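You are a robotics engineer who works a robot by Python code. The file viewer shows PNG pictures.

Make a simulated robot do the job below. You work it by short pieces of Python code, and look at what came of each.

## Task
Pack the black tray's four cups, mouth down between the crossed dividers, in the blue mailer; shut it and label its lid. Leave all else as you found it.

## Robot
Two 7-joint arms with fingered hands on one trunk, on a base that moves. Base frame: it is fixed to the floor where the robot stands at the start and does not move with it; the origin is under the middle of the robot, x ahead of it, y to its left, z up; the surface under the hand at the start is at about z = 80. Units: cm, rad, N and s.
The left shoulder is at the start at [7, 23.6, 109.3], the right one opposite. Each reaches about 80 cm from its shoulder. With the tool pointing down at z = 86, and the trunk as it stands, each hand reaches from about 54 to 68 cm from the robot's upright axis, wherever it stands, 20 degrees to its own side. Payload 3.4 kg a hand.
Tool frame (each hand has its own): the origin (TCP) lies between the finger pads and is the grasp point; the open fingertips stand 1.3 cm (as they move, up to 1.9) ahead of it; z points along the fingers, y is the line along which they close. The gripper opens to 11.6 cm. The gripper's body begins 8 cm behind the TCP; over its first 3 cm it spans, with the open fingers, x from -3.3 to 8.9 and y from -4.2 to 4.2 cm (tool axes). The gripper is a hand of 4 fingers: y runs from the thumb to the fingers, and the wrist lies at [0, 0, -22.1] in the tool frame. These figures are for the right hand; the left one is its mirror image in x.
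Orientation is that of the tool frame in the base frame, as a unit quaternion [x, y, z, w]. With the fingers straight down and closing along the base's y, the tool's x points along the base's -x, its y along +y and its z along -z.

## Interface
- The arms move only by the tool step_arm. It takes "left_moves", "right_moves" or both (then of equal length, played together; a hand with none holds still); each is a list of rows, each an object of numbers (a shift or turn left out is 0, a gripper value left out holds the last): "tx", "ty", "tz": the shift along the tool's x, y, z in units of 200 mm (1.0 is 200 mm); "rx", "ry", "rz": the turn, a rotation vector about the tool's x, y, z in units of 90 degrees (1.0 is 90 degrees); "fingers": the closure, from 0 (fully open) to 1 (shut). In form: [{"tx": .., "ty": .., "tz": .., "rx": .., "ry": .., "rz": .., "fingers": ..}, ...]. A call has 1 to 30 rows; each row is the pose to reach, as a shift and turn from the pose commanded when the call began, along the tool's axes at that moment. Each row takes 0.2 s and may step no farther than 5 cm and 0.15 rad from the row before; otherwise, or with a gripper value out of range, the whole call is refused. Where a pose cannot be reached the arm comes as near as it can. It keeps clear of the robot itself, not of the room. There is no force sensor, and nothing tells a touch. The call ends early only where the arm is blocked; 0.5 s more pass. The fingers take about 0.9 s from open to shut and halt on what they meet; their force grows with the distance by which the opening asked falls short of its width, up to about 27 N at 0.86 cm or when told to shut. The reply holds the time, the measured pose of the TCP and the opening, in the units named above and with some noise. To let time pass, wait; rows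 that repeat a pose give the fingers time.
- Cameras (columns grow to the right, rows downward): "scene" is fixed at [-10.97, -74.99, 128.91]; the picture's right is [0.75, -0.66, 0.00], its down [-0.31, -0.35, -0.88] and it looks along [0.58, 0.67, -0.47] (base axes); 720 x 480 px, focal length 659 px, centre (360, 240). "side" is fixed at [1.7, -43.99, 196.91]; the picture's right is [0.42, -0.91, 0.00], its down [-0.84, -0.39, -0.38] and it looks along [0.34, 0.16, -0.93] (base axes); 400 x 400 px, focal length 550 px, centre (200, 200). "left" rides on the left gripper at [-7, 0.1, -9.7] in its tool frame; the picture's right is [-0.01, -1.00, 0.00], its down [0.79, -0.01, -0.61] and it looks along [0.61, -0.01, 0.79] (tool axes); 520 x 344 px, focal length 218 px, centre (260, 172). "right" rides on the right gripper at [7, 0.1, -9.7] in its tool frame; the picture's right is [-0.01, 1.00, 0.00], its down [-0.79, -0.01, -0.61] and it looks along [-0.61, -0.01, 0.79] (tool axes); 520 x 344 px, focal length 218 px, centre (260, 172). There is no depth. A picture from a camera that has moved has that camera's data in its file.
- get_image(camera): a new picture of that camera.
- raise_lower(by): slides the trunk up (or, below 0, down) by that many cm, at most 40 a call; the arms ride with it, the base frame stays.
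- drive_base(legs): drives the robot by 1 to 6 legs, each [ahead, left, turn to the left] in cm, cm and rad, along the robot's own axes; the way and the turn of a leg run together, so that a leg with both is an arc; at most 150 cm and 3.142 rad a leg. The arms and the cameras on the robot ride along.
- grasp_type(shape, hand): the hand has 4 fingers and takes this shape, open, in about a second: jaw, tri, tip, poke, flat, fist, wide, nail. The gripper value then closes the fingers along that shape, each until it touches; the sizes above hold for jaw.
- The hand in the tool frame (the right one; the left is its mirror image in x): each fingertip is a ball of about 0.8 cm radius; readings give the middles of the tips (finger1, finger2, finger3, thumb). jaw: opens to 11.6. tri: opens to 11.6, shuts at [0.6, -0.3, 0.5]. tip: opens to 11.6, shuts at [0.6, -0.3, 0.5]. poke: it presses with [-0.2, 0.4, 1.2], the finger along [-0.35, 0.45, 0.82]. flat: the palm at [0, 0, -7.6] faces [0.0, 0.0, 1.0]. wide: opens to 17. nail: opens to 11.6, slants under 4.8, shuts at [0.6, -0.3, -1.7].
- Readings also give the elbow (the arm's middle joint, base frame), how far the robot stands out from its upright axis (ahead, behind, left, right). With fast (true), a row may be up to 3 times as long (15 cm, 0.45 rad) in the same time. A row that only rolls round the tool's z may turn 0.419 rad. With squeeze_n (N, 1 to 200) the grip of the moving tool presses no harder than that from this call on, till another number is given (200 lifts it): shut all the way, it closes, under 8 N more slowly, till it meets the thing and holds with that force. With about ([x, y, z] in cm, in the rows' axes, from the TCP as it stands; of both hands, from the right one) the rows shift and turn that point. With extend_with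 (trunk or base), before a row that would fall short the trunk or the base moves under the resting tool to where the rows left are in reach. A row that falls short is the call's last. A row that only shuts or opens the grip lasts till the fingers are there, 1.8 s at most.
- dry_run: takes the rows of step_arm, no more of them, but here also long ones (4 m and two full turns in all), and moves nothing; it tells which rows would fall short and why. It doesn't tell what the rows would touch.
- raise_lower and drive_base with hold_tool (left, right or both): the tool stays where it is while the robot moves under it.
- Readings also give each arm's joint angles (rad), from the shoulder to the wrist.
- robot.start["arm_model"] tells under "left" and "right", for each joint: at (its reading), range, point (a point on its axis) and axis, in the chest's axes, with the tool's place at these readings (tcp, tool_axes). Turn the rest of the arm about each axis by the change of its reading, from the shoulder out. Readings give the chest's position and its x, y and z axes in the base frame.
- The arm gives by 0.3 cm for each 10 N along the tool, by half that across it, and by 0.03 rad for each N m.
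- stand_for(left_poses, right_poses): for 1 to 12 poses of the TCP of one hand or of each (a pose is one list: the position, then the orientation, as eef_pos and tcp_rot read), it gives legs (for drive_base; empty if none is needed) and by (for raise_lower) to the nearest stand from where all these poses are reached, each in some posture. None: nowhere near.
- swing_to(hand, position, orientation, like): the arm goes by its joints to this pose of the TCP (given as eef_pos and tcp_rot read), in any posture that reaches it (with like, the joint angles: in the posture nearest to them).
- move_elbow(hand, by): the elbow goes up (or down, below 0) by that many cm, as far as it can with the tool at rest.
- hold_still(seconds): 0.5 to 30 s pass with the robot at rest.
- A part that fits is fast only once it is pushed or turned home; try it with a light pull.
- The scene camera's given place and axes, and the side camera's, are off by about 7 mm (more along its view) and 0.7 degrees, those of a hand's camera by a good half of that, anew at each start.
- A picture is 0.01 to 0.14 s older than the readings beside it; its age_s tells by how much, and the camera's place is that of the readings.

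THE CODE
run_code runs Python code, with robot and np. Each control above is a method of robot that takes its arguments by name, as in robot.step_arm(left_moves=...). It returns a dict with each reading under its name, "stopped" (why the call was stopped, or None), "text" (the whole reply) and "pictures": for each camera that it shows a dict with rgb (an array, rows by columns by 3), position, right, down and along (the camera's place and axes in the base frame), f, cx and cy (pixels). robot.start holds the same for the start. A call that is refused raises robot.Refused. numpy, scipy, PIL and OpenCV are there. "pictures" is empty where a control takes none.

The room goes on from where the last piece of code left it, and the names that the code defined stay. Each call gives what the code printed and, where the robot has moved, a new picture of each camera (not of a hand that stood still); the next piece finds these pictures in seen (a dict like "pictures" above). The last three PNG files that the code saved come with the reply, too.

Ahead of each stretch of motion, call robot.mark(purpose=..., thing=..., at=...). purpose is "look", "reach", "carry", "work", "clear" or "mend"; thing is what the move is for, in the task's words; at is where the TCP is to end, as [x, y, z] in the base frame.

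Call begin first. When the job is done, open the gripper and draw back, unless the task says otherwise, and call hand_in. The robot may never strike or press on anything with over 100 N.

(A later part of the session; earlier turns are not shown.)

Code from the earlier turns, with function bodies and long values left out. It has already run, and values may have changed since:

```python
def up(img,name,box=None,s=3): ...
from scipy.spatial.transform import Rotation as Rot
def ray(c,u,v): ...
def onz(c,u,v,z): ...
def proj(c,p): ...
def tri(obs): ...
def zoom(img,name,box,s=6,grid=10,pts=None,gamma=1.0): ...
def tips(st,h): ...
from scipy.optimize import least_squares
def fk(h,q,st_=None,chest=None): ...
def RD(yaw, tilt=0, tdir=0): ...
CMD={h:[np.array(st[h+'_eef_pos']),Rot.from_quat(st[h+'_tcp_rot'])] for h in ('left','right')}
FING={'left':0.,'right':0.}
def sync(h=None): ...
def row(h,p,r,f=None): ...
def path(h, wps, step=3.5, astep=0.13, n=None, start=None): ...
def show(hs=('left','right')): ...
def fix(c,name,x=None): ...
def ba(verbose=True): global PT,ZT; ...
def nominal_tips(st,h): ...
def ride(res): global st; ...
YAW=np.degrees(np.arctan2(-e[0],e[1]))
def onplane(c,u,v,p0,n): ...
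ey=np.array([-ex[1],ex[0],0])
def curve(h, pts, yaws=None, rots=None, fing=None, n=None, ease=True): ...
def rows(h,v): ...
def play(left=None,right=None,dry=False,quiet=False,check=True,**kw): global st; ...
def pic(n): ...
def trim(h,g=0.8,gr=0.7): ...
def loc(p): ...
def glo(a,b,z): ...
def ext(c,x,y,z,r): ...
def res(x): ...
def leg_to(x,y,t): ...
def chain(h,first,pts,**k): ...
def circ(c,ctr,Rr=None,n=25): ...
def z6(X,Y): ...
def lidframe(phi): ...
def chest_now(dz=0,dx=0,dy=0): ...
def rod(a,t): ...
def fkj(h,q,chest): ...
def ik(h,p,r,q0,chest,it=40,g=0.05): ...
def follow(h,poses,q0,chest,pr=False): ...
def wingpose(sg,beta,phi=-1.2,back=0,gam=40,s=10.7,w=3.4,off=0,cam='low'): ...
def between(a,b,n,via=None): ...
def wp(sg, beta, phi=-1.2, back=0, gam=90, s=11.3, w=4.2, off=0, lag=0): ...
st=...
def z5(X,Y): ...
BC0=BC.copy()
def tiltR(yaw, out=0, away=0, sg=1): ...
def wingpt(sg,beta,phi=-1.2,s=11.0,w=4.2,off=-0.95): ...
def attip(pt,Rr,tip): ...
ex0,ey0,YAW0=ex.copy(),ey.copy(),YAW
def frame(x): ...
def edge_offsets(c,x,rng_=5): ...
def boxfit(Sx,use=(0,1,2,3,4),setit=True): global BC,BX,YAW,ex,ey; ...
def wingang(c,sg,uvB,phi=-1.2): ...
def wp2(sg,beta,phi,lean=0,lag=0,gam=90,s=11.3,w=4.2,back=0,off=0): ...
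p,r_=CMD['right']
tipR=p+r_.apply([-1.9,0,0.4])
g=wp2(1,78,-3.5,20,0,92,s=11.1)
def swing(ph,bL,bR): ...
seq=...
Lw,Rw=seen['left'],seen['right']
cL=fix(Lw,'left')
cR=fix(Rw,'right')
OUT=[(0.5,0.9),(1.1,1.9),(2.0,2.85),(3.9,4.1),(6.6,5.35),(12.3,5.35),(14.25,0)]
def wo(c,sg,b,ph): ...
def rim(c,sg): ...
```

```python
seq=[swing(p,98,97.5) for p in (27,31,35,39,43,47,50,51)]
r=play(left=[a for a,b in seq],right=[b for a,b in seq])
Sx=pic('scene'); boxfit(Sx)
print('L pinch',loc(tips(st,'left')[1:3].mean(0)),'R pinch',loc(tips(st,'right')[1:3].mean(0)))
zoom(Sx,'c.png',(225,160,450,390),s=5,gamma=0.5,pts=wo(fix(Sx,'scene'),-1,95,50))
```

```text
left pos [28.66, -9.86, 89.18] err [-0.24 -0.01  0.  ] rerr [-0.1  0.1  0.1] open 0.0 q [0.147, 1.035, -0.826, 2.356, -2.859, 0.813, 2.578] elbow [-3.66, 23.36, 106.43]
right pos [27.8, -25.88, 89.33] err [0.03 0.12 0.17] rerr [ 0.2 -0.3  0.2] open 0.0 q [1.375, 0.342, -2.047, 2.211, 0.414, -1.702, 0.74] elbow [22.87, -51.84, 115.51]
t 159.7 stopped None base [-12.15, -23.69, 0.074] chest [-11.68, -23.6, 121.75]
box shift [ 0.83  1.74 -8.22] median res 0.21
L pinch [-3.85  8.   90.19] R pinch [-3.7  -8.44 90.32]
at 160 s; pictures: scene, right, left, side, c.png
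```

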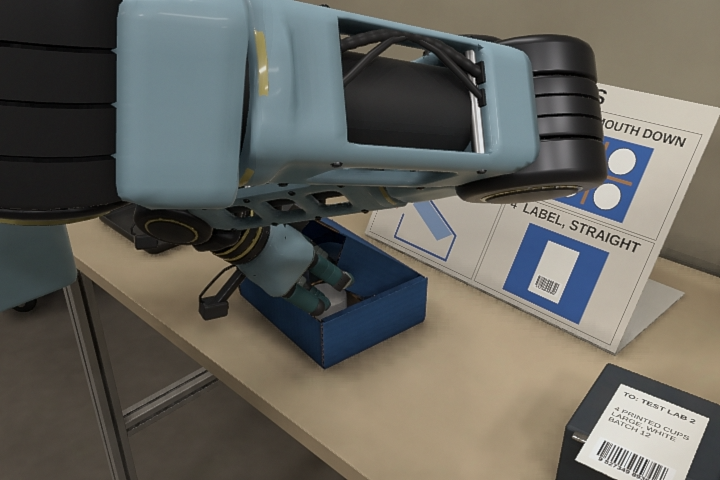

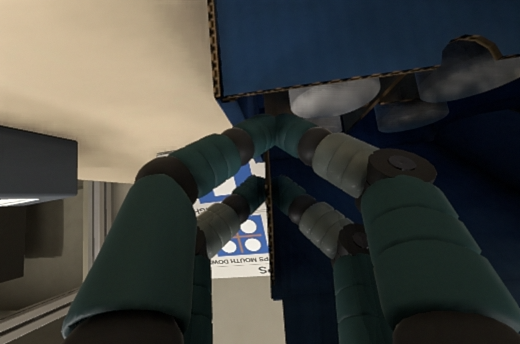

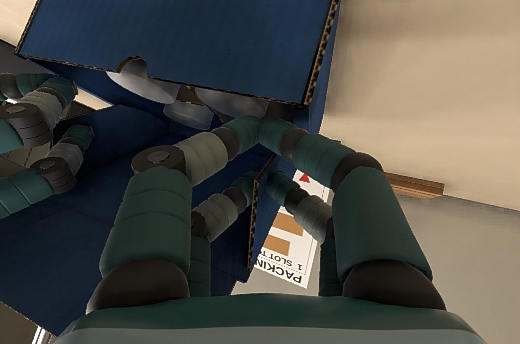

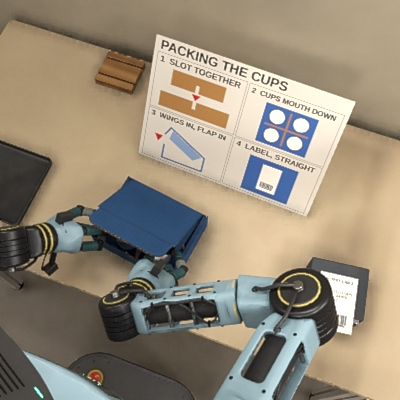

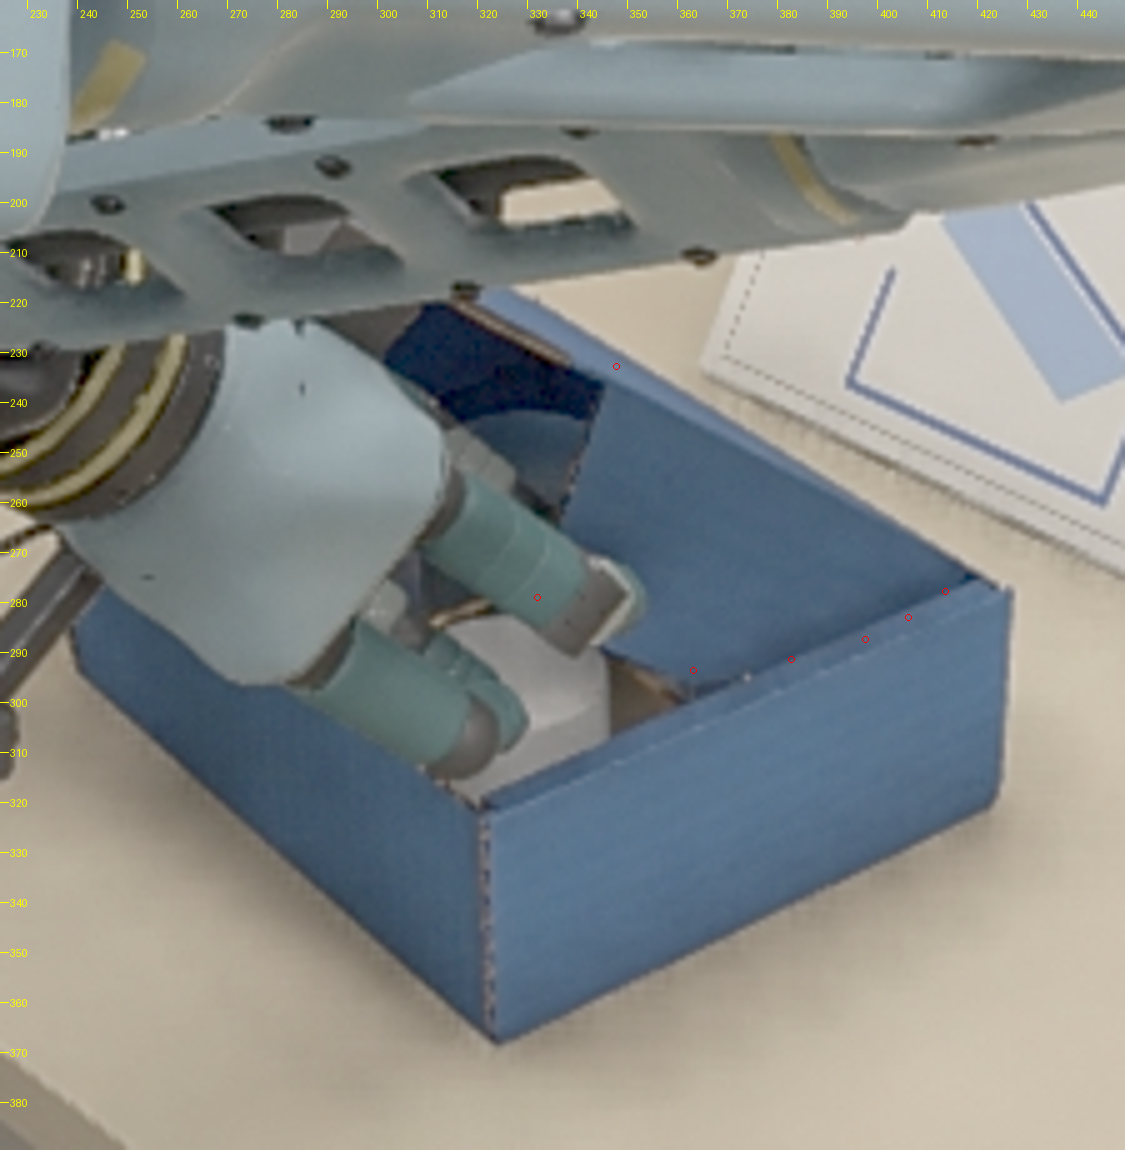

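```python
Dx=seen['side']; cD=fix(Dx,'side')
def flappt(phi,al,d,y=0,off=0):
    H,sh,n=lidframe(phi); _,fh,fn=lidframe(phi+al); return H+14.93*sh+d*fh-off*fn+y*ey
def lidpt(phi,s,y=0,off=0):
    H,sh,n=lidframe(phi); return H+s*sh-off*n+y*ey
zoom(Dx,'a.png',(70,160,230,300),s=7,gamma=0.6,pts=[proj(cD,flappt(52,0,d,y)) for d,y in ((0,8.75),(0,-8.75),(5.6,6),(5.6,0),(5.6,-6))]+[proj(cD,lidpt(52,0,y)) for y in (8.75,-8.75)])
fL=0.48; yL=(1-fL)*5.8+0.8; nearL=[0,yL,0.45]
def RL(t): return tiltR(YAW+90,0,t)
def pushpose(phi,al,d,t,off=0.95,y=0): return attip(flappt(phi,al,d,y,off),RL(t),nearL),RL(t),fL
p,r_=CMD['left']; zt=r_.as_matrix()[:,2]
hov=pushpose(52,0,4.5,8,off=2.6)
first=[(p+0.5*ey,None,0.78,1,2),(p+1.2*ey-3.6*zt,None,0.76,1.3)]
pl=chain('left',first,[glo(-8.5,14.5,95),glo(-6,13.5,102),glo(-3.5,6,104),hov[0]+[0,0,0.8]],rots=[(0,Rot.from_rotvec(0.15*(RL(8)*r_.inv()).as_rotvec())*r_),(2,Rot.from_rotvec(0.85*(RL(8)*r_.inv()).as_rotvec())*r_),(3,RL(8))],fing=[(1,0.76),(3,fL)])
fold=[pushpose(52+21*k,108*min(1,k*1.7),4.5-1.7*min(1,k*1.3),8+7*k) for k in np.linspace(0,1,6)]
print(len(pl)); play(left=pl,dry=True)
play(left=pl[::2]+fold,dry=True)
```

```text
19
every row is in reach
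left fingertips at the last pose, as now bent (base frame): [[30.6, -15.9, 101.9], [30.6, -19.7, 101.8], [32.0, -19.8, 102.0], [31.6, -16.0, 102.0]]
every row is in reach
left fingertips at the last pose, as now bent (base frame): [[29.1, -15.8, 89.0], [29.1, -19.6, 89.0], [30.4, -19.7, 89.3], [30.0, -15.9, 89.3]]
at 160 s; pictures: scene, side, a.png
```

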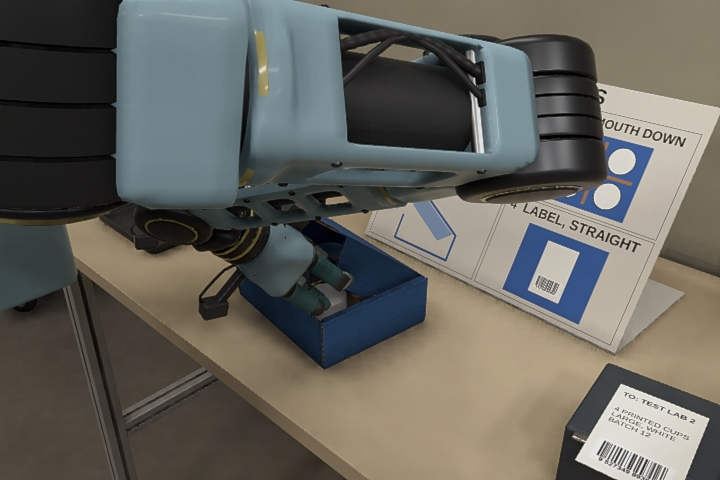

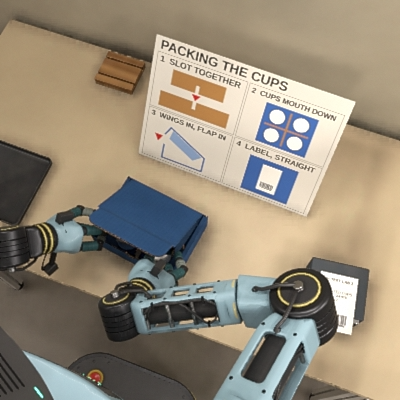

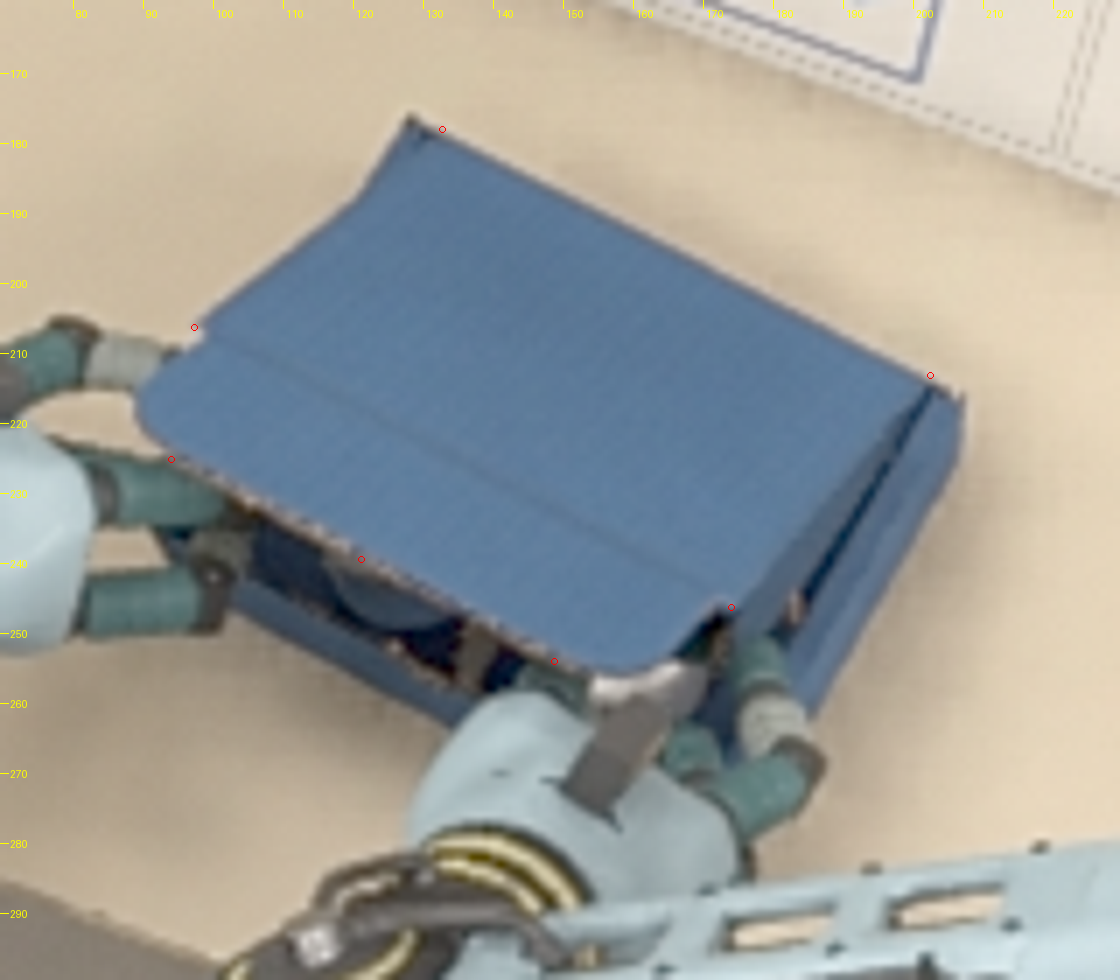

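```python
robot.mark(purpose="reach",thing="the lid's front flap",at=[float(v) for v in hov[0]])
pl=chain('left',first,[glo(-8.8,15.5,94.5),glo(-6,14.5,102),glo(-3.5,6,104),hov[0]+[0,0,0.3]],rots=[(0,Rot.from_rotvec(0.12*(RL(8)*r_.inv()).as_rotvec())*r_),(2,Rot.from_rotvec(0.85*(RL(8)*r_.inv()).as_rotvec())*r_),(3,RL(8))],fing=[(1,0.76),(3,fL)])
a0=wp2(-1,95,51,0,0,96.2,s=11.15,w=4.3); a1=wp2(-1,88.5,51,0,0,96.2,s=11.15,w=4.3)
pr=path('right',[(CMD['right'][0]+a1[0]-a0[0],a1[1]*a0[1].inv()*CMD['right'][1],1.0,1,2)])
r=play(left=pl,right=pr)
boxfit(pic('scene'),use=(1,2,4,0))
```

```text
left hand would fall short: row 18, 19 (row 18: joint 1, 2 at its end (1 is at the shoulder); short by 2.2 cm and 0.087 rad; another posture of the arm reaches the last pose; with extend_with the robot looks for a place from which the rows are in reach)
left fingertips at the last pose, as now bent (base frame): [[30.6, -15.9, 101.4], [30.6, -19.7, 101.3], [32.0, -19.8, 101.5], [31.6, -16.0, 101.5]]
right fingertips at the last pose, as now bent (base frame): [[26.7, -26.0, 87.5], [29.4, -26.2, 90.2], [29.4, -27.5, 90.1], [26.6, -26.9, 87.5]]
Traceback (most recent call last):
  File "code78", line 6, in <module>
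    r=play(left=pl,right=pr)
  File "code28", line 20, in play
    if 'fall short' in t or 'every row is in reach' not in t: print(t); raise RuntimeError('dry run fails')
                                                                        ^^^^^^^^^^^^^^^^^^^^^^^^^^^^^^^^^^^
RuntimeError: dry run fails
at 160 s; pictures: scene, side
```

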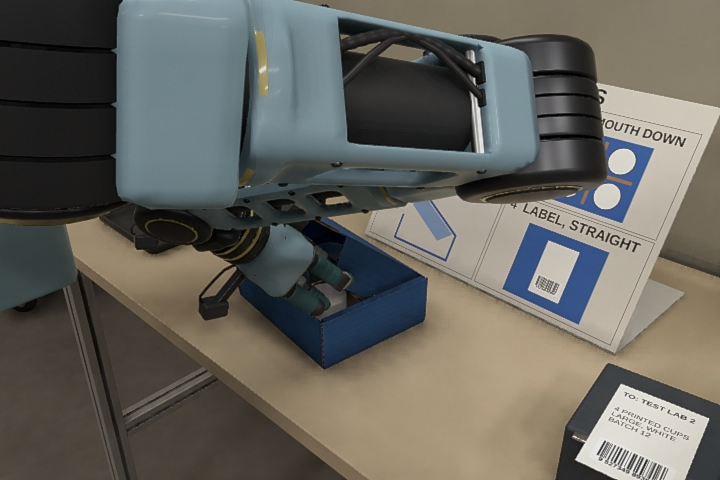

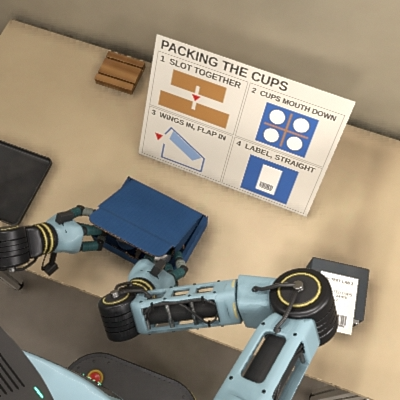

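```python
ch=chest_now()
def mk(w1,w2,Ra,Rb_):
    return chain('left',first,[glo(*w1),glo(*w2),glo(-3.3,6,103.8),hov[0]+[0,0,0.3]],rots=[(0,Ra),(1,Rb_),(2,RL(8))],fing=[(1,0.76),(3,fL)])
for w1,w2,Ra,Rb_ in [((-7.5,14.5,93.5),(-4.5,14,101.5),tiltR(YAW+172,16,32),tiltR(YAW+135,8,10)),((-7,15,93.5),(-4,14,101.5),tiltR(YAW+172,14,26),tiltR(YAW+135,5,6)),((-7.8,14.5,94),(-5,14,102),tiltR(YAW+172,16,36),tiltR(YAW+130,8,14))]:
    pl=mk(w1,w2,Ra,Rb_); prr=pr+[pr[-1]]*(len(pl)-len(pr))
    t=robot.dry_run(left_moves=rows('left',pl),right_moves=rows('right',prr))['text']
    a=follow('left',pl,st['left_joint angles'],ch)
    print(len(pl),t.split('\n')[0][:120],a[:3],'max q2',max(q[1] for q in a[3]).round(2),a[3][-1].round(2))
    # clearance of the hand to the flap and lid
    pts=np.array([[sx*1.9,sy*yy,zz] for sx in(-1,1) for sy in(-1,1) for yy,zz in((2.2,.45),(3.2,-2),(4.3,-4.4),(3.6,-8))]+[[3.8,0,-10],[3.8,0,-12]])
    surf=np.array([flappt(52,0,d,y) for d in np.arange(-14,5.7,0.7) for y in np.arange(-8.3,8.4,0.83)])
    print([round(float(np.min(np.linalg.norm((x[0]+x[1].apply(pts))[:,None]-surf[None],axis=2))),1) for x in pl])
```

```text
22 every row is in reach (np.float64(0.03), np.int64(4), np.float64(0.0)) max q2 1.05 [ 1.81  0.41 -1.76  1.85 -1.51  1.39  1.29]
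[2.8, 2.9, 2.8, 2.9, 2.8, 2.4, 3.1, 3.0, 3.2, 3.5, 3.9, 4.5, 5.0, 5.1, 4.9, 4.8, 4.8, 4.6, 4.8, 5.1, 4.5, 4.0]
23 every row is in reach (np.float64(0.04), np.int64(4), np.float64(0.0)) max q2 1.03 [ 1.82  0.41 -1.77  1.85 -1.51  1.38  1.29]
[2.8, 2.9, 2.8, 2.9, 2.8, 2.4, 2.9, 3.4, 3.4, 3.7, 3.9, 4.3, 4.8, 5.2, 5.2, 5.0, 4.9, 4.9, 4.7, 4.9, 5.0, 4.4, 4.0]
22 left hand would fall short: row 7 (row 7: joint 4 at its end (1 is at the shoulder); short by 1.8 cm and 0.087 rad; anot (np.float64(0.0), np.int64(4), np.float64(0.012)) max q2 1.08 [ 1.81  0.41 -1.76  1.85 -1.52  1.39  1.29]
[2.8, 2.9, 2.8, 2.9, 2.8, 2.4, 3.2, 3.2, 3.2, 3.5, 3.8, 4.3, 4.8, 5.0, 4.9, 4.8, 4.9, 4.6, 4.8, 5.1, 4.5, 4.0]
at 160 s; pictures: scene, side
```

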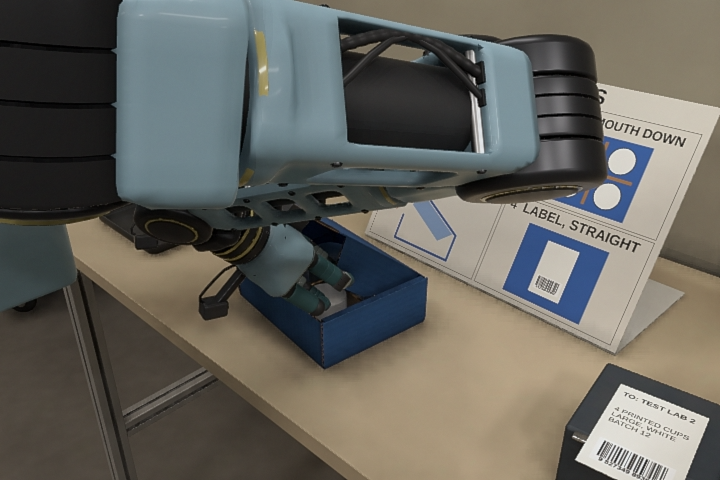

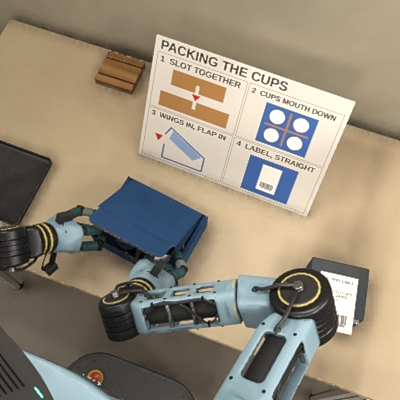

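```python
pl=mk((-7,15,93.5),(-4,14,101.5),tiltR(YAW+172,14,26),tiltR(YAW+135,5,6))
r=play(left=pl,right=pr)
boxfit(pic('scene'),use=(1,2,4,0))
```

```text
left pos [31.03, -18.12, 101.89] err [-0.22 -0.15  0.1 ] rerr [-0.2 -0.   0.3] open 5.96 q [1.356, 0.41, -1.297, 1.878, -1.845, 1.763, 1.267] elbow [18.66, 10.43, 117.23]
right pos [27.74, -26.55, 89.17] err [0.03 0.15 0.02] rerr [ 0.2  0.1 -0.2] open 0.0 q [1.403, 0.34, -2.079, 2.217, 0.435, -1.693, 0.656] elbow [23.39, -51.66, 115.99]
t 165.0 stopped None base [-12.15, -23.69, 0.074] chest [-11.51, -23.7, 122.08]
box shift [ 0.87  2.43 -3.57] median res 0.71
at 165 s; pictures: scene, right, left, side
```

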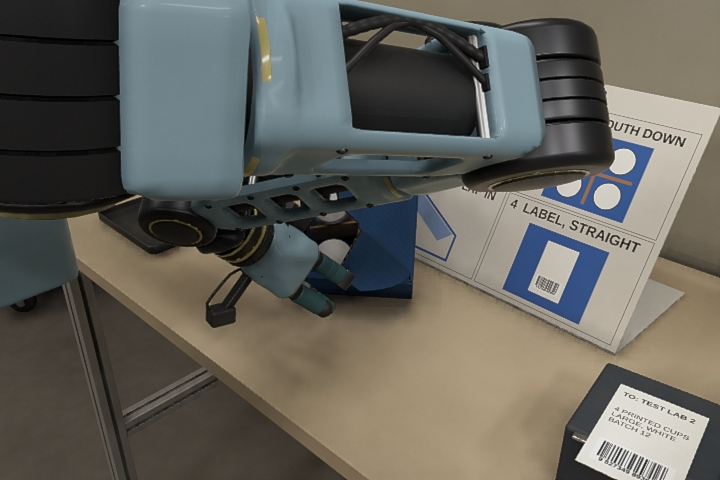

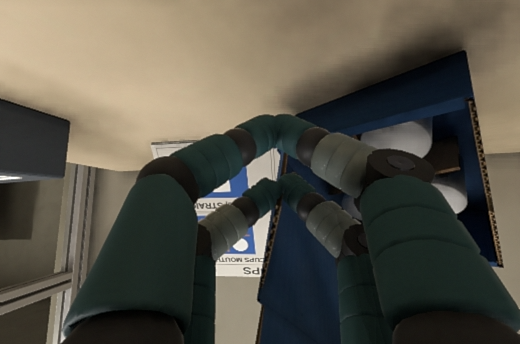

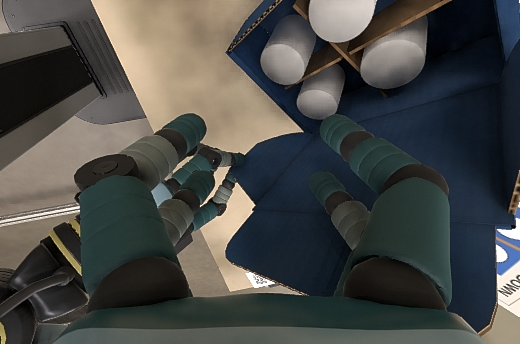

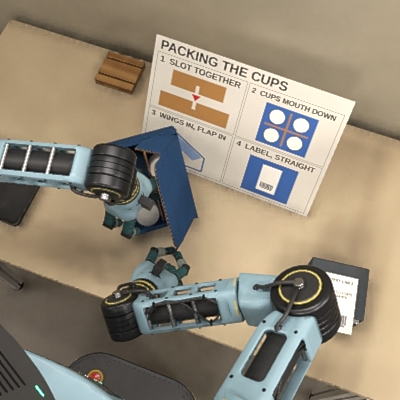

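```python
Sm,Dm,Lm,Rm=seen['scene'],seen['side'],seen['left'],seen['right']; stm=st
print(st['right_fingertips'],st['left_fingertips'])
zoom(Dm,'a.png',(80,110,230,300),s=6,gamma=0.6)
zoom(Lm,'b.png',(130,0,520,344),s=3.2,gamma=0.55,grid=20)
zoom(Sm,'c.png',(250,170,450,340),s=6,gamma=0.5)
```

```text
[[1.86, 0.48, 0.35], [-1.81, 1.18, 0.63], [-1.89, -0.17, 0.16], [1.87, -0.2, 0.32]] [[-1.89, 3.78, 0.51], [1.89, 3.79, 0.49], [1.87, -3.72, 0.5], [-1.94, -3.77, 0.46]]
at 165 s; pictures: a.png, b.png, c.png
```

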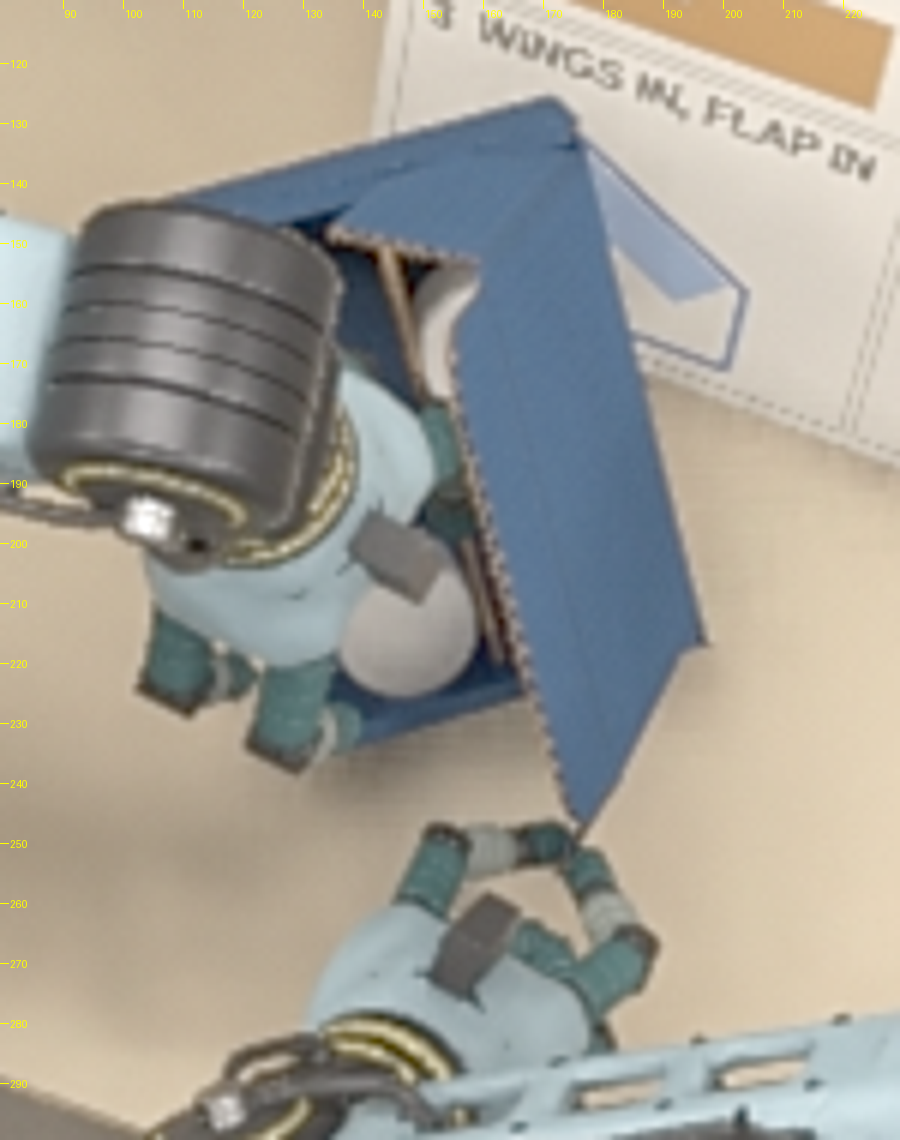

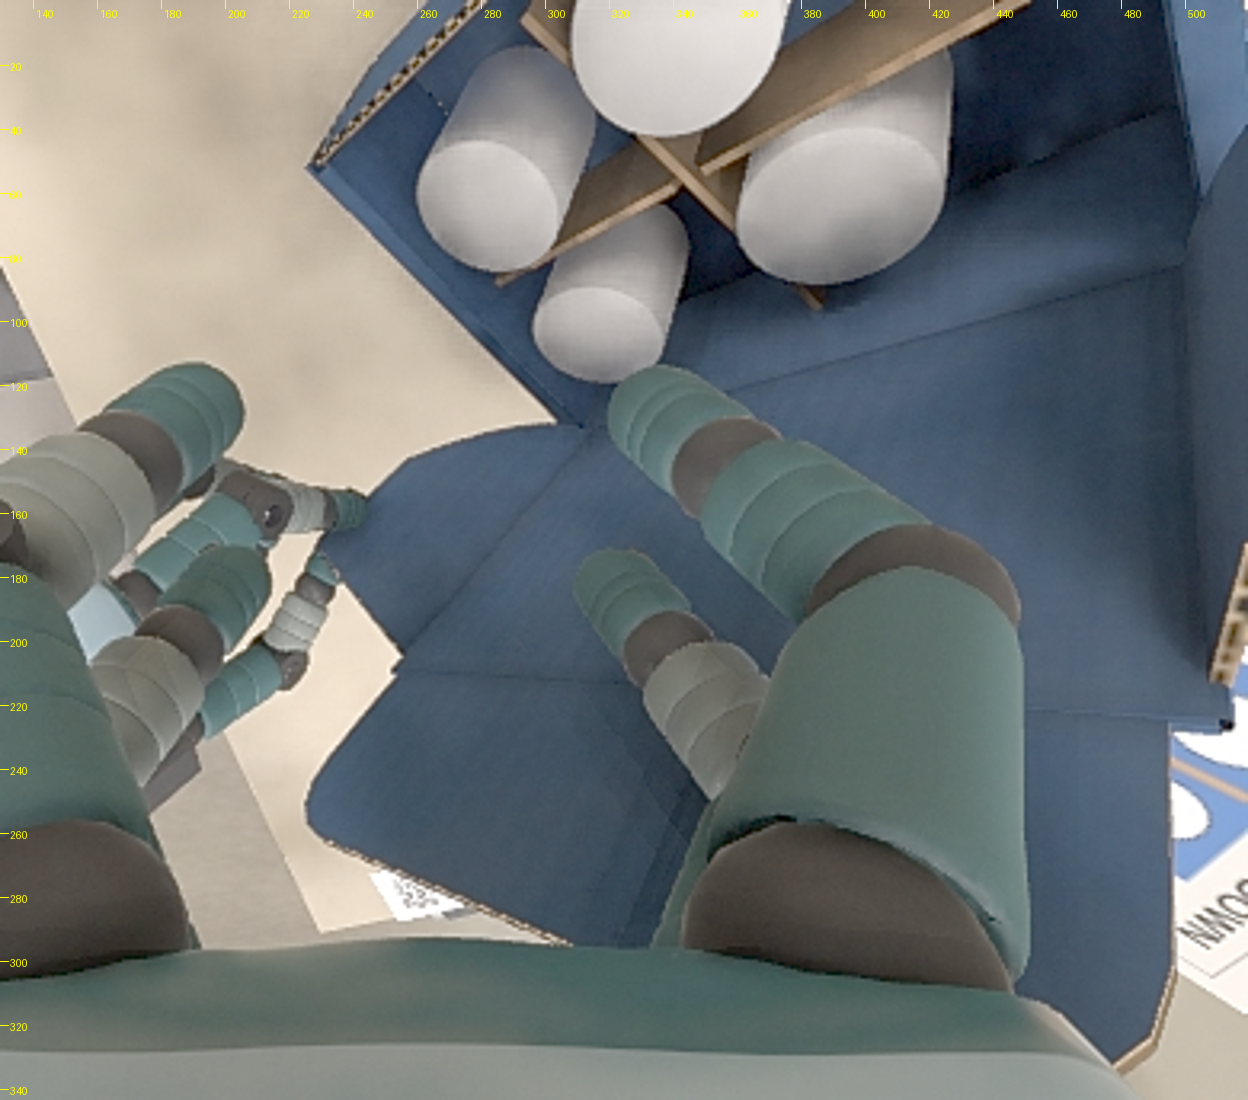

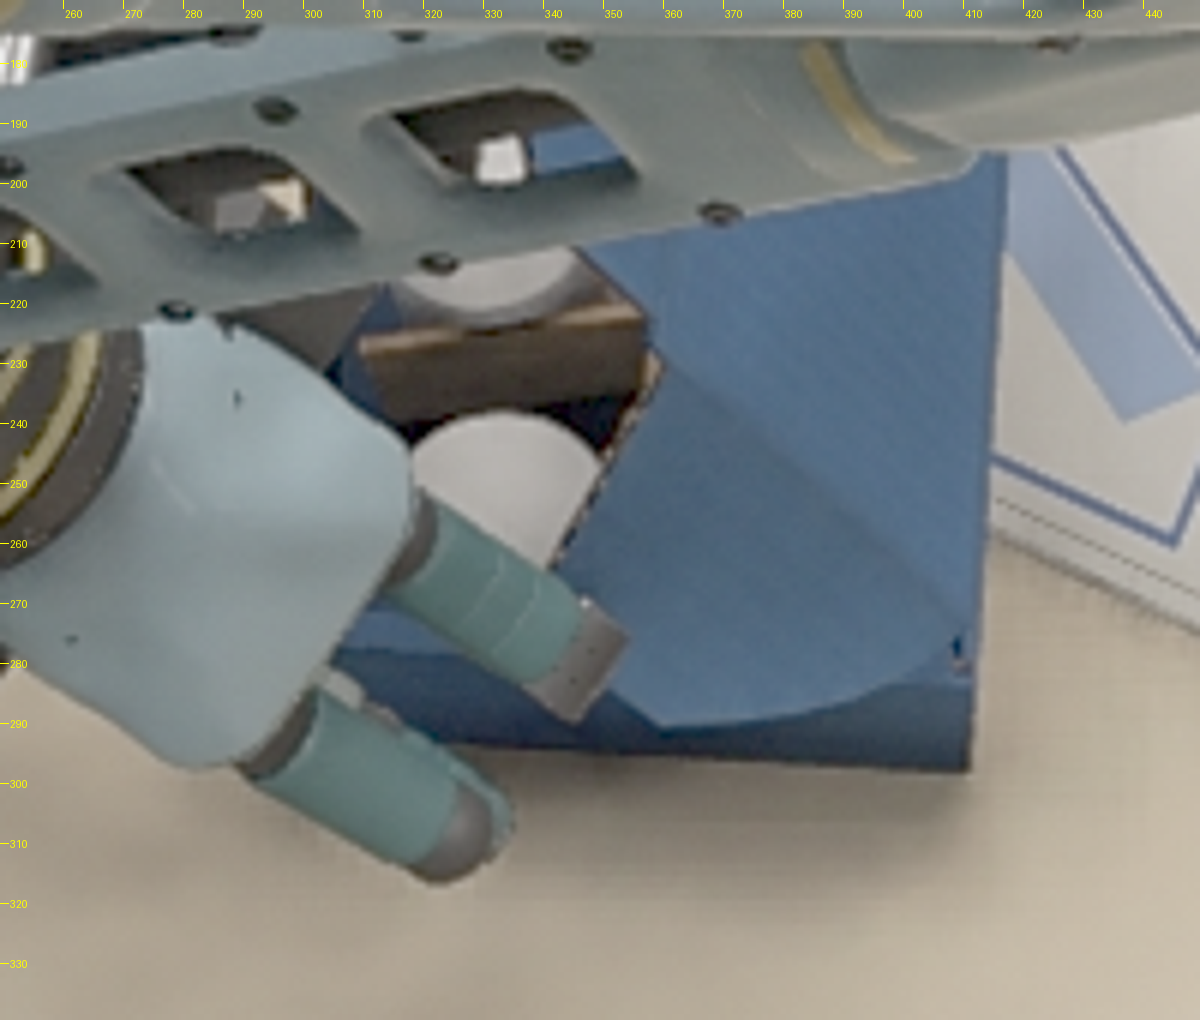

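```python
zoom(Rm,'a.png',(200,20,520,344),s=3.6,gamma=0.5,grid=20)
```

```text
at 165 s; pictures: a.png
```

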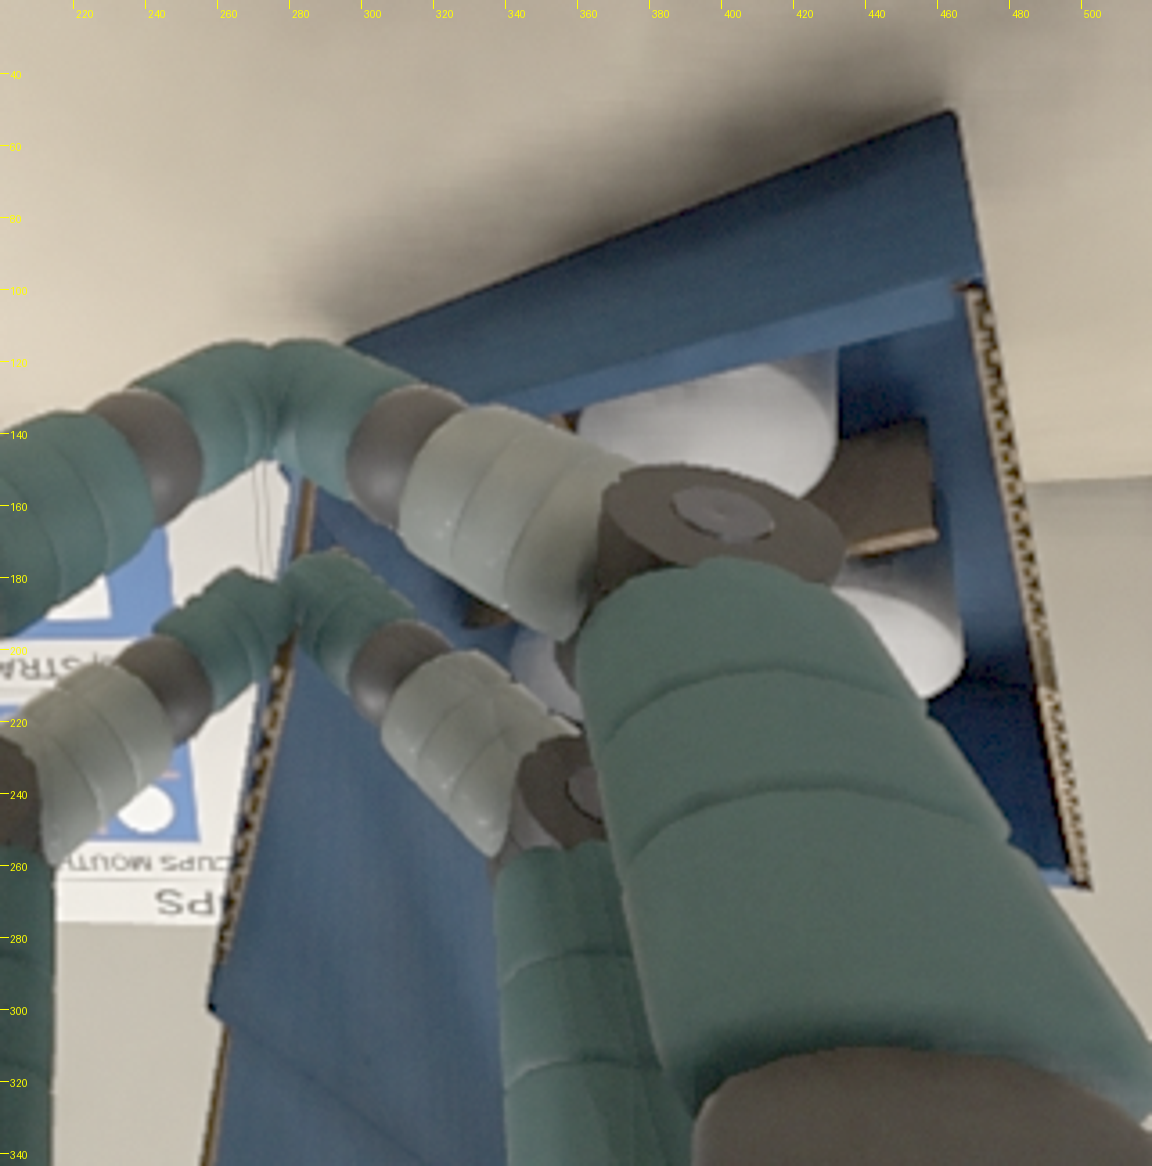

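```python
cams={'S':fix(Sm,'scene'),'D':fix(Dm,'side'),'L':fix(Lm,'left'),'R':fix(Rm,'right')}
X_,Y_,Z_=np.eye(3)
def lf(phi):
    p=np.radians(phi); return np.array([7.62,0,6.37]), -X_*np.sin(p)+Z_*np.cos(p), -X_*np.cos(p)-Z_*np.sin(p)
def mpt(k,x):
    phi,bL,bR,al=x[6:10]; H,sh,n=lf(phi)
    if k[0]=='b': q=np.array(k[1:],float)
    elif k[0]=='l': q=H+k[1]*sh+k[2]*Y_
    elif k[0]=='w':
        sg=k[1]; b=np.radians(bL if sg>0 else bR); q=H+sg*8.75*Y_+k[2]*sh+k[3]*(sg*Y_*np.cos(b)+n*np.sin(b))
    elif k[0]=='f': q=H+14.93*sh+k[1]*lf(phi+al)[1]+k[2]*Y_
    return x[:3]+Rot.from_euler('xyz',x[3:6],degrees=True).apply(q)
obs=[(('b',-7.75,-9.95,0),'R',(465.5,50.5)),(('b',-7.8,-10,6.4),'R',(473.6,98.5)),(('b',-7.8,-10,6.4),'L',(225.6,52.5)),(('b',-7.8,10,6.4),'R',(503,266.5)),
(('b',7.75,-9.95,0),'S',(411.7,298.5)),(('b',7.7,-10,6.4),'S',(412.3,283)),(('b',7.7,-10,6.4),'D',(197.8,217.5)),(('b',7.75,9.95,0),'D',(171.7,126)),
(('w',1,12.3,5.35),'D',(134.5,148.7)),(('w',1,12.3,5.35),'L',(510.6,213)),(('l',14.93,-8.75),'L',(252,210.3)),(('l',14.93,-8.75),'R',(258,299.5)),(('l',14.93,8.75),'L',(516,228)),
(('w',-1,12.3,5.35),'L',(229.7,168)),(('w',-1,6.6,5.35),'L',(257.5,143)),(('w',-1,6.6,5.35),'S',(360,290.5)),(('l',0,-8.75),'L',(312,133.5)),(('l',0,8.75),'L',(500,82.5))]
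def mfit(obs,cams,x0,fixed={}):
    def res(x):
        r=[np.array(proj(cams[c],mpt(k,x)))-uv for k,c,uv in obs]
        return np.r_[np.ravel(r),(x[6:]-np.array(x0[6:]))*0.003,[(x[i]-v)*20 for i,v in fixed.items()]]
    o=least_squares(res,np.array(x0,float),loss='soft_l1',f_scale=1.5); print('x',o.x.round(1))
    print([(i,np.round(o.fun[2*i:2*i+2],0).tolist()) for i in range(len(obs)) if np.abs(o.fun[2*i:2*i+2]).max()>1.5]); return o.x
xm=mfit(obs,cams,[38,-12,84,25,0,-45,25,80,40,0])
for n,k in [('FRb',('b',-7.75,-9.95,0)),('BRb',('b',7.75,-9.95,0)),('FLb',('b',-7.75,9.95,0)),('BLb',('b',7.75,9.95,0)),('BLt',('b',7.75,9.95,6.4)),('FLt',('b',-7.75,9.95,6.4)),('RwB',('w',-1,12.3,5.35)),('LwB',('w',1,12.3,5.35)),('flapL',('f',5.6,7)),('flapR',('f',5.6,-7)),('lidTL',('l',14.93,8.75))]: print(n,mpt(k,xm).round(1))
print('Rtips',tips(st,'right').round(1)); print('Ltips',tips(st,'left').round(1))
print('card',PT['cardBL'],PT['cardBR'])
```

```text
x [ 43.6 -13.   86.4  39.1   0.7 -48.1  21.2  85.4  44.3   0. ]
[(1, [-0.0, -2.0]), (3, [-2.0, 0.0]), (8, [3.0, 4.0]), (9, [-0.0, -133.0]), (11, [0.0, -2.0]), (12, [0.0, 2.0]), (13, [-1.0, 3.0]), (15, [-1.0, -3.0]), (16, [3.0, 1.0])]
FRb [ 32.6 -12.3  80.2]
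BRb [ 43.  -23.9  80.1]
FLb [44.2 -2.1 92.8]
BLb [ 54.5 -13.7  92.6]
BLt [ 51.6 -16.4  97.6]
FLt [41.2 -4.9 97.7]
RwB [ 28.4 -26.3  91.3]
LwB [ 40.4 -13.8 104.6]
flapL [ 36.  -20.5 110.6]
flapR [ 27.8 -27.7 101.8]
lidTL [ 40.8 -18.8 107.7]
Rtips [[ 26.7 -26.   87.6]
 [ 29.6 -25.5  90. ]
 [ 29.2 -26.9  90.4]
 [ 26.6 -26.6  87.6]]
Ltips [[ 27.5 -16.  100.9]
 [ 27.2 -19.8 100.9]
 [ 34.7 -20.2 101.9]
 [ 34.9 -16.4 102. ]]
card [50.4332616  -6.07513128 80.33689156] [ 51.90325017 -48.32001438  80.51830444]
at 165 s; pictures: none, as the robot has not moved
```

```python
obs2=[o for i,o in enumerate(obs) if i!=9]
xm=mfit(obs2,cams,xm)
def handpts(h,p,r,f):
    y0=(1-f)*5.8+0.8; yk=np.interp(y0,[0.6,2.4,3.7,6.6],[3.6,4.25,4.9,5.2]); m=1 if h=='left' else -1
    o=[]
    for sx in(-1,1):
        for sy in(-1,1):
            for k in np.linspace(0,1,5): o.append([sx*1.9,sy*(y0+(yk-y0)*k),0.45-4.85*k,0.85+0.4*k])
            for k in (0.33,0.66,1): o.append([sx*1.9,sy*(yk+(3-yk)*k),-4.4-4*k,1.15])
    for z in(-9.5,-12):
        for sx in(-1,1):
            for sy in(-1,1): o.append([sx*1.4,sy*2.3,z,2])
    o+=[[m*3.8,0,-10,1.1],[m*3.8,0,-12,1.1],[-m*7.6,0,-11.3,1.9],[-m*5,0,-11.5,1],[0,0,-15,3.2],[0,0,-18,3.8],[0,0,-22.1,5.2]]
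    o=np.array(o); return p+r.apply(o[:,:3]),o[:,3]
def boxsurf(x):
    S_={}
    S_['lid']=[mpt(('l',s,y),x) for s in np.arange(0,15,0.7) for y in np.linspace(-8.75,8.75,22)]
    S_['flap']=[mpt(('f',d,y),x) for d in np.linspace(0,5.6,9) for y in np.linspace(-8.3,8.3,22)]
    for sg,n in((1,'Lw'),(-1,'Rw')):
        S_[n]=[mpt(('w',sg,s,w),x) for w in np.linspace(0,5.35,9) for s in np.linspace(np.interp(w,[0,.9,1.9,2.85,4.1,5.35],[0.2,.5,1.1,2,3.9,6.6]),14.25-w*0.365,16)]
    S_['front']=[mpt(('b',-7.6,y,z),x) for y in np.linspace(-10,10,30) for z in (3,4.7,6.4)]
    S_['back']=[mpt(('b',7.6,y,z),x) for y in np.linspace(-10,10,30) for z in (3,4.7,6.4)]
    for sg,n in((1,'Lwall'),(-1,'Rwall')): S_[n]=[mpt(('b',xx,sg*y,z),x) for xx in np.linspace(-7.7,7.7,24) for y in(9.3,9.9) for z in (4.7,5.5,6.4)]
    return {k:np.array(v) for k,v in S_.items()}
def clear(h,pose,S_):
    c,rad=handpts(h,*pose); return {k:round(float((np.linalg.norm(c[:,None]-v[None],axis=2)-rad[:,None]).min()),1) for k,v in S_.items()}
SF=boxsurf(xm); print('now',clear('left',(np.array(st['left_eef_pos']),Rot.from_quat(st['left_tcp_rot']),FING['left']),SF))
def wallgrip(x,back=0,t=20,xc=-3.8,zc=5.15):
    Rb_=Rot.from_euler('xyz',x[3:6],degrees=True); Rl=Rot.from_euler('y',-t,degrees=True)*RD(180)
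    return x[:3]+Rb_.apply(np.array([xc,9.6,zc])-Rl.apply([0,0,0.42+back])),Rb_*Rl
g=wallgrip(xm); print(g[0]); print('grip',clear('left',g+(0.72,),SF)); print('pre',clear('left',wallgrip(xm,3.5)+(0.68,),SF))
Rb_=Rot.from_euler('xyz',xm[3:6],degrees=True); xb=Rb_.apply(X_); pg=wallgrip(xm,4.2)
p,r_=CMD['left']
pl=curve('left',[p-3.5*xb+[0,0,0.3],pg[0]-3*xb+[-2,-1,1.2],pg[0]],rots=[(0,Rot.from_rotvec(0.2*(pg[1]*r_.inv()).as_rotvec())*r_),(2,pg[1])],fing=[(1,0.66)])
for x in pl: print(x[0].round(1),clear('left',x,SF))
xe=np.r_[BC0[:2],80.13,0,0,YAW0]
test=pl+[g+(0.7,)]+[wallgrip(xm[:6]*(1-k)+xe*k)+(1,) for k in (0.25,0.5,0.75,1)]
play(left=test,dry=True)
pt=tips(st,'right')[1:3].mean(0); B=mpt(('w',-1,12.3,5.35),xm); print('pinch rel corner s,w',(pt-B)@(mpt(('w',-1,13.3,5.35),xm)-B),(pt-B)@(mpt(('w',-1,12.3,6.35),xm)-B))
```

```text
x [ 43.5 -13.   86.4  39.1   0.4 -48.   21.5  75.7  44.    0. ]
[(1, [-0.0, -3.0]), (2, [-2.0, 0.0]), (8, [2.0, -0.0]), (10, [2.0, -1.0]), (12, [-1.0, 2.0]), (14, [-1.0, -3.0]), (15, [3.0, 1.0])]
now {'lid': 1.8, 'flap': 0.1, 'Lw': 4.4, 'Rw': 9.1, 'front': 11.1, 'back': 14.4, 'Lwall': 11.9, 'Rwall': 14.7}
[43.88584148 -7.4739765  96.81713458]
grip {'lid': 5.9, 'flap': 6.0, 'Lw': 1.1, 'Rw': 15.5, 'front': 0.2, 'back': 8.8, 'Lwall': 1.3, 'Rwall': 13.6}
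pre {'lid': 6.2, 'flap': 5.9, 'Lw': 3.6, 'Rw': 15.3, 'front': 0.8, 'back': 10.3, 'Lwall': 1.9, 'Rwall': 14.4}
[ 30.  -16.9 102. ] {'lid': 3.6, 'flap': 1.8, 'Lw': 5.8, 'Rw': 10.2, 'front': 10.7, 'back': 15.5, 'Lwall': 12.0, 'Rwall': 14.8}
[ 28.9 -15.  102.1] {'lid': 6.1, 'flap': 4.3, 'Lw': 7.3, 'Rw': 11.7, 'front': 10.4, 'back': 17.0, 'Lwall': 11.7, 'Rwall': 14.9}
[ 30.  -12.4 102. ] {'lid': 7.7, 'flap': 6.5, 'Lw': 6.5, 'Rw': 13.1, 'front': 9.2, 'back': 17.1, 'Lwall': 9.8, 'Rwall': 14.3}
[ 32.   -9.8 101.8] {'lid': 8.9, 'flap': 8.4, 'Lw': 5.3, 'Rw': 14.9, 'front': 7.5, 'back': 16.6, 'Lwall': 7.6, 'Rwall': 14.0}
[ 34.6  -7.7 101.5] {'lid': 10.0, 'flap': 8.8, 'Lw': 5.1, 'Rw': 16.6, 'front': 5.7, 'back': 15.6, 'Lwall': 5.6, 'Rwall': 14.4}
[ 37.2  -6.9 101.1] {'lid': 10.1, 'flap': 8.3, 'Lw': 5.2, 'Rw': 16.8, 'front': 4.1, 'back': 14.3, 'Lwall': 4.1, 'Rwall': 15.2}
[ 39.8  -7.5 100.3] {'lid': 7.8, 'flap': 6.9, 'Lw': 4.3, 'Rw': 15.9, 'front': 2.1, 'back': 12.2, 'Lwall': 2.7, 'Rwall': 15.2}
[41.1 -8.1 99.9] {'lid': 6.4, 'flap': 5.9, 'Lw': 3.7, 'Rw': 15.3, 'front': 1.3, 'back': 10.7, 'Lwall': 2.3, 'Rwall': 14.7}
every row is in reach
left fingertips at the last pose, as now bent (base frame): [[26.8, -14.5, 84.6], [30.4, -14.2, 85.9], [29.8, -6.6, 85.9], [26.3, -6.9, 84.5]]
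pinch rel corner s,w -1.476564096070568 -0.03750183653564906
at 165 s; pictures: scene, side
```

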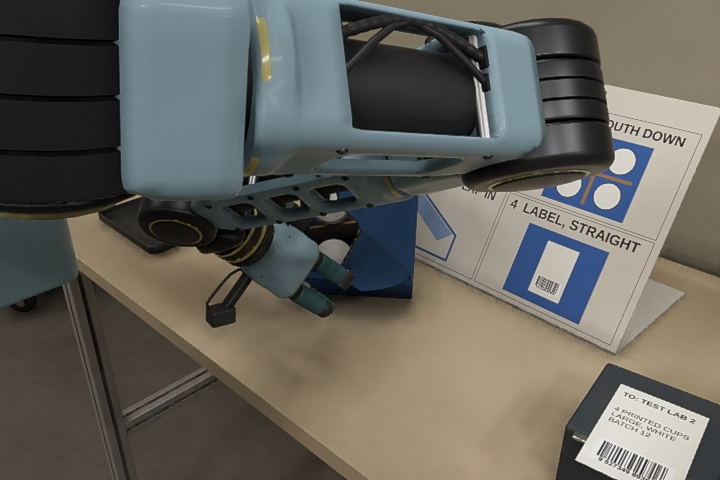

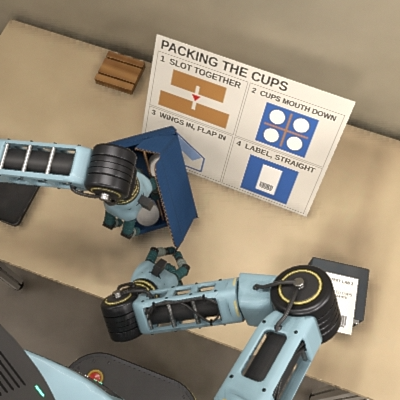

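```python
P={}
for c in ['scene','side','left','right']:
    P[c]=pic(c)
from PIL import Image
Image.fromarray(P['scene']['rgb']).resize((1440,960),Image.LANCZOS).save('a.png')
Image.fromarray(P['side']['rgb']).resize((1000,1000),Image.LANCZOS).save('b.png')
im=np.vstack([P['left']['rgb'],P['right']['rgb']])
Image.fromarray(im).resize((1040,1376),Image.LANCZOS).save('c.png')
```

```text
at 165 s; pictures: a.png, b.png, c.png
```

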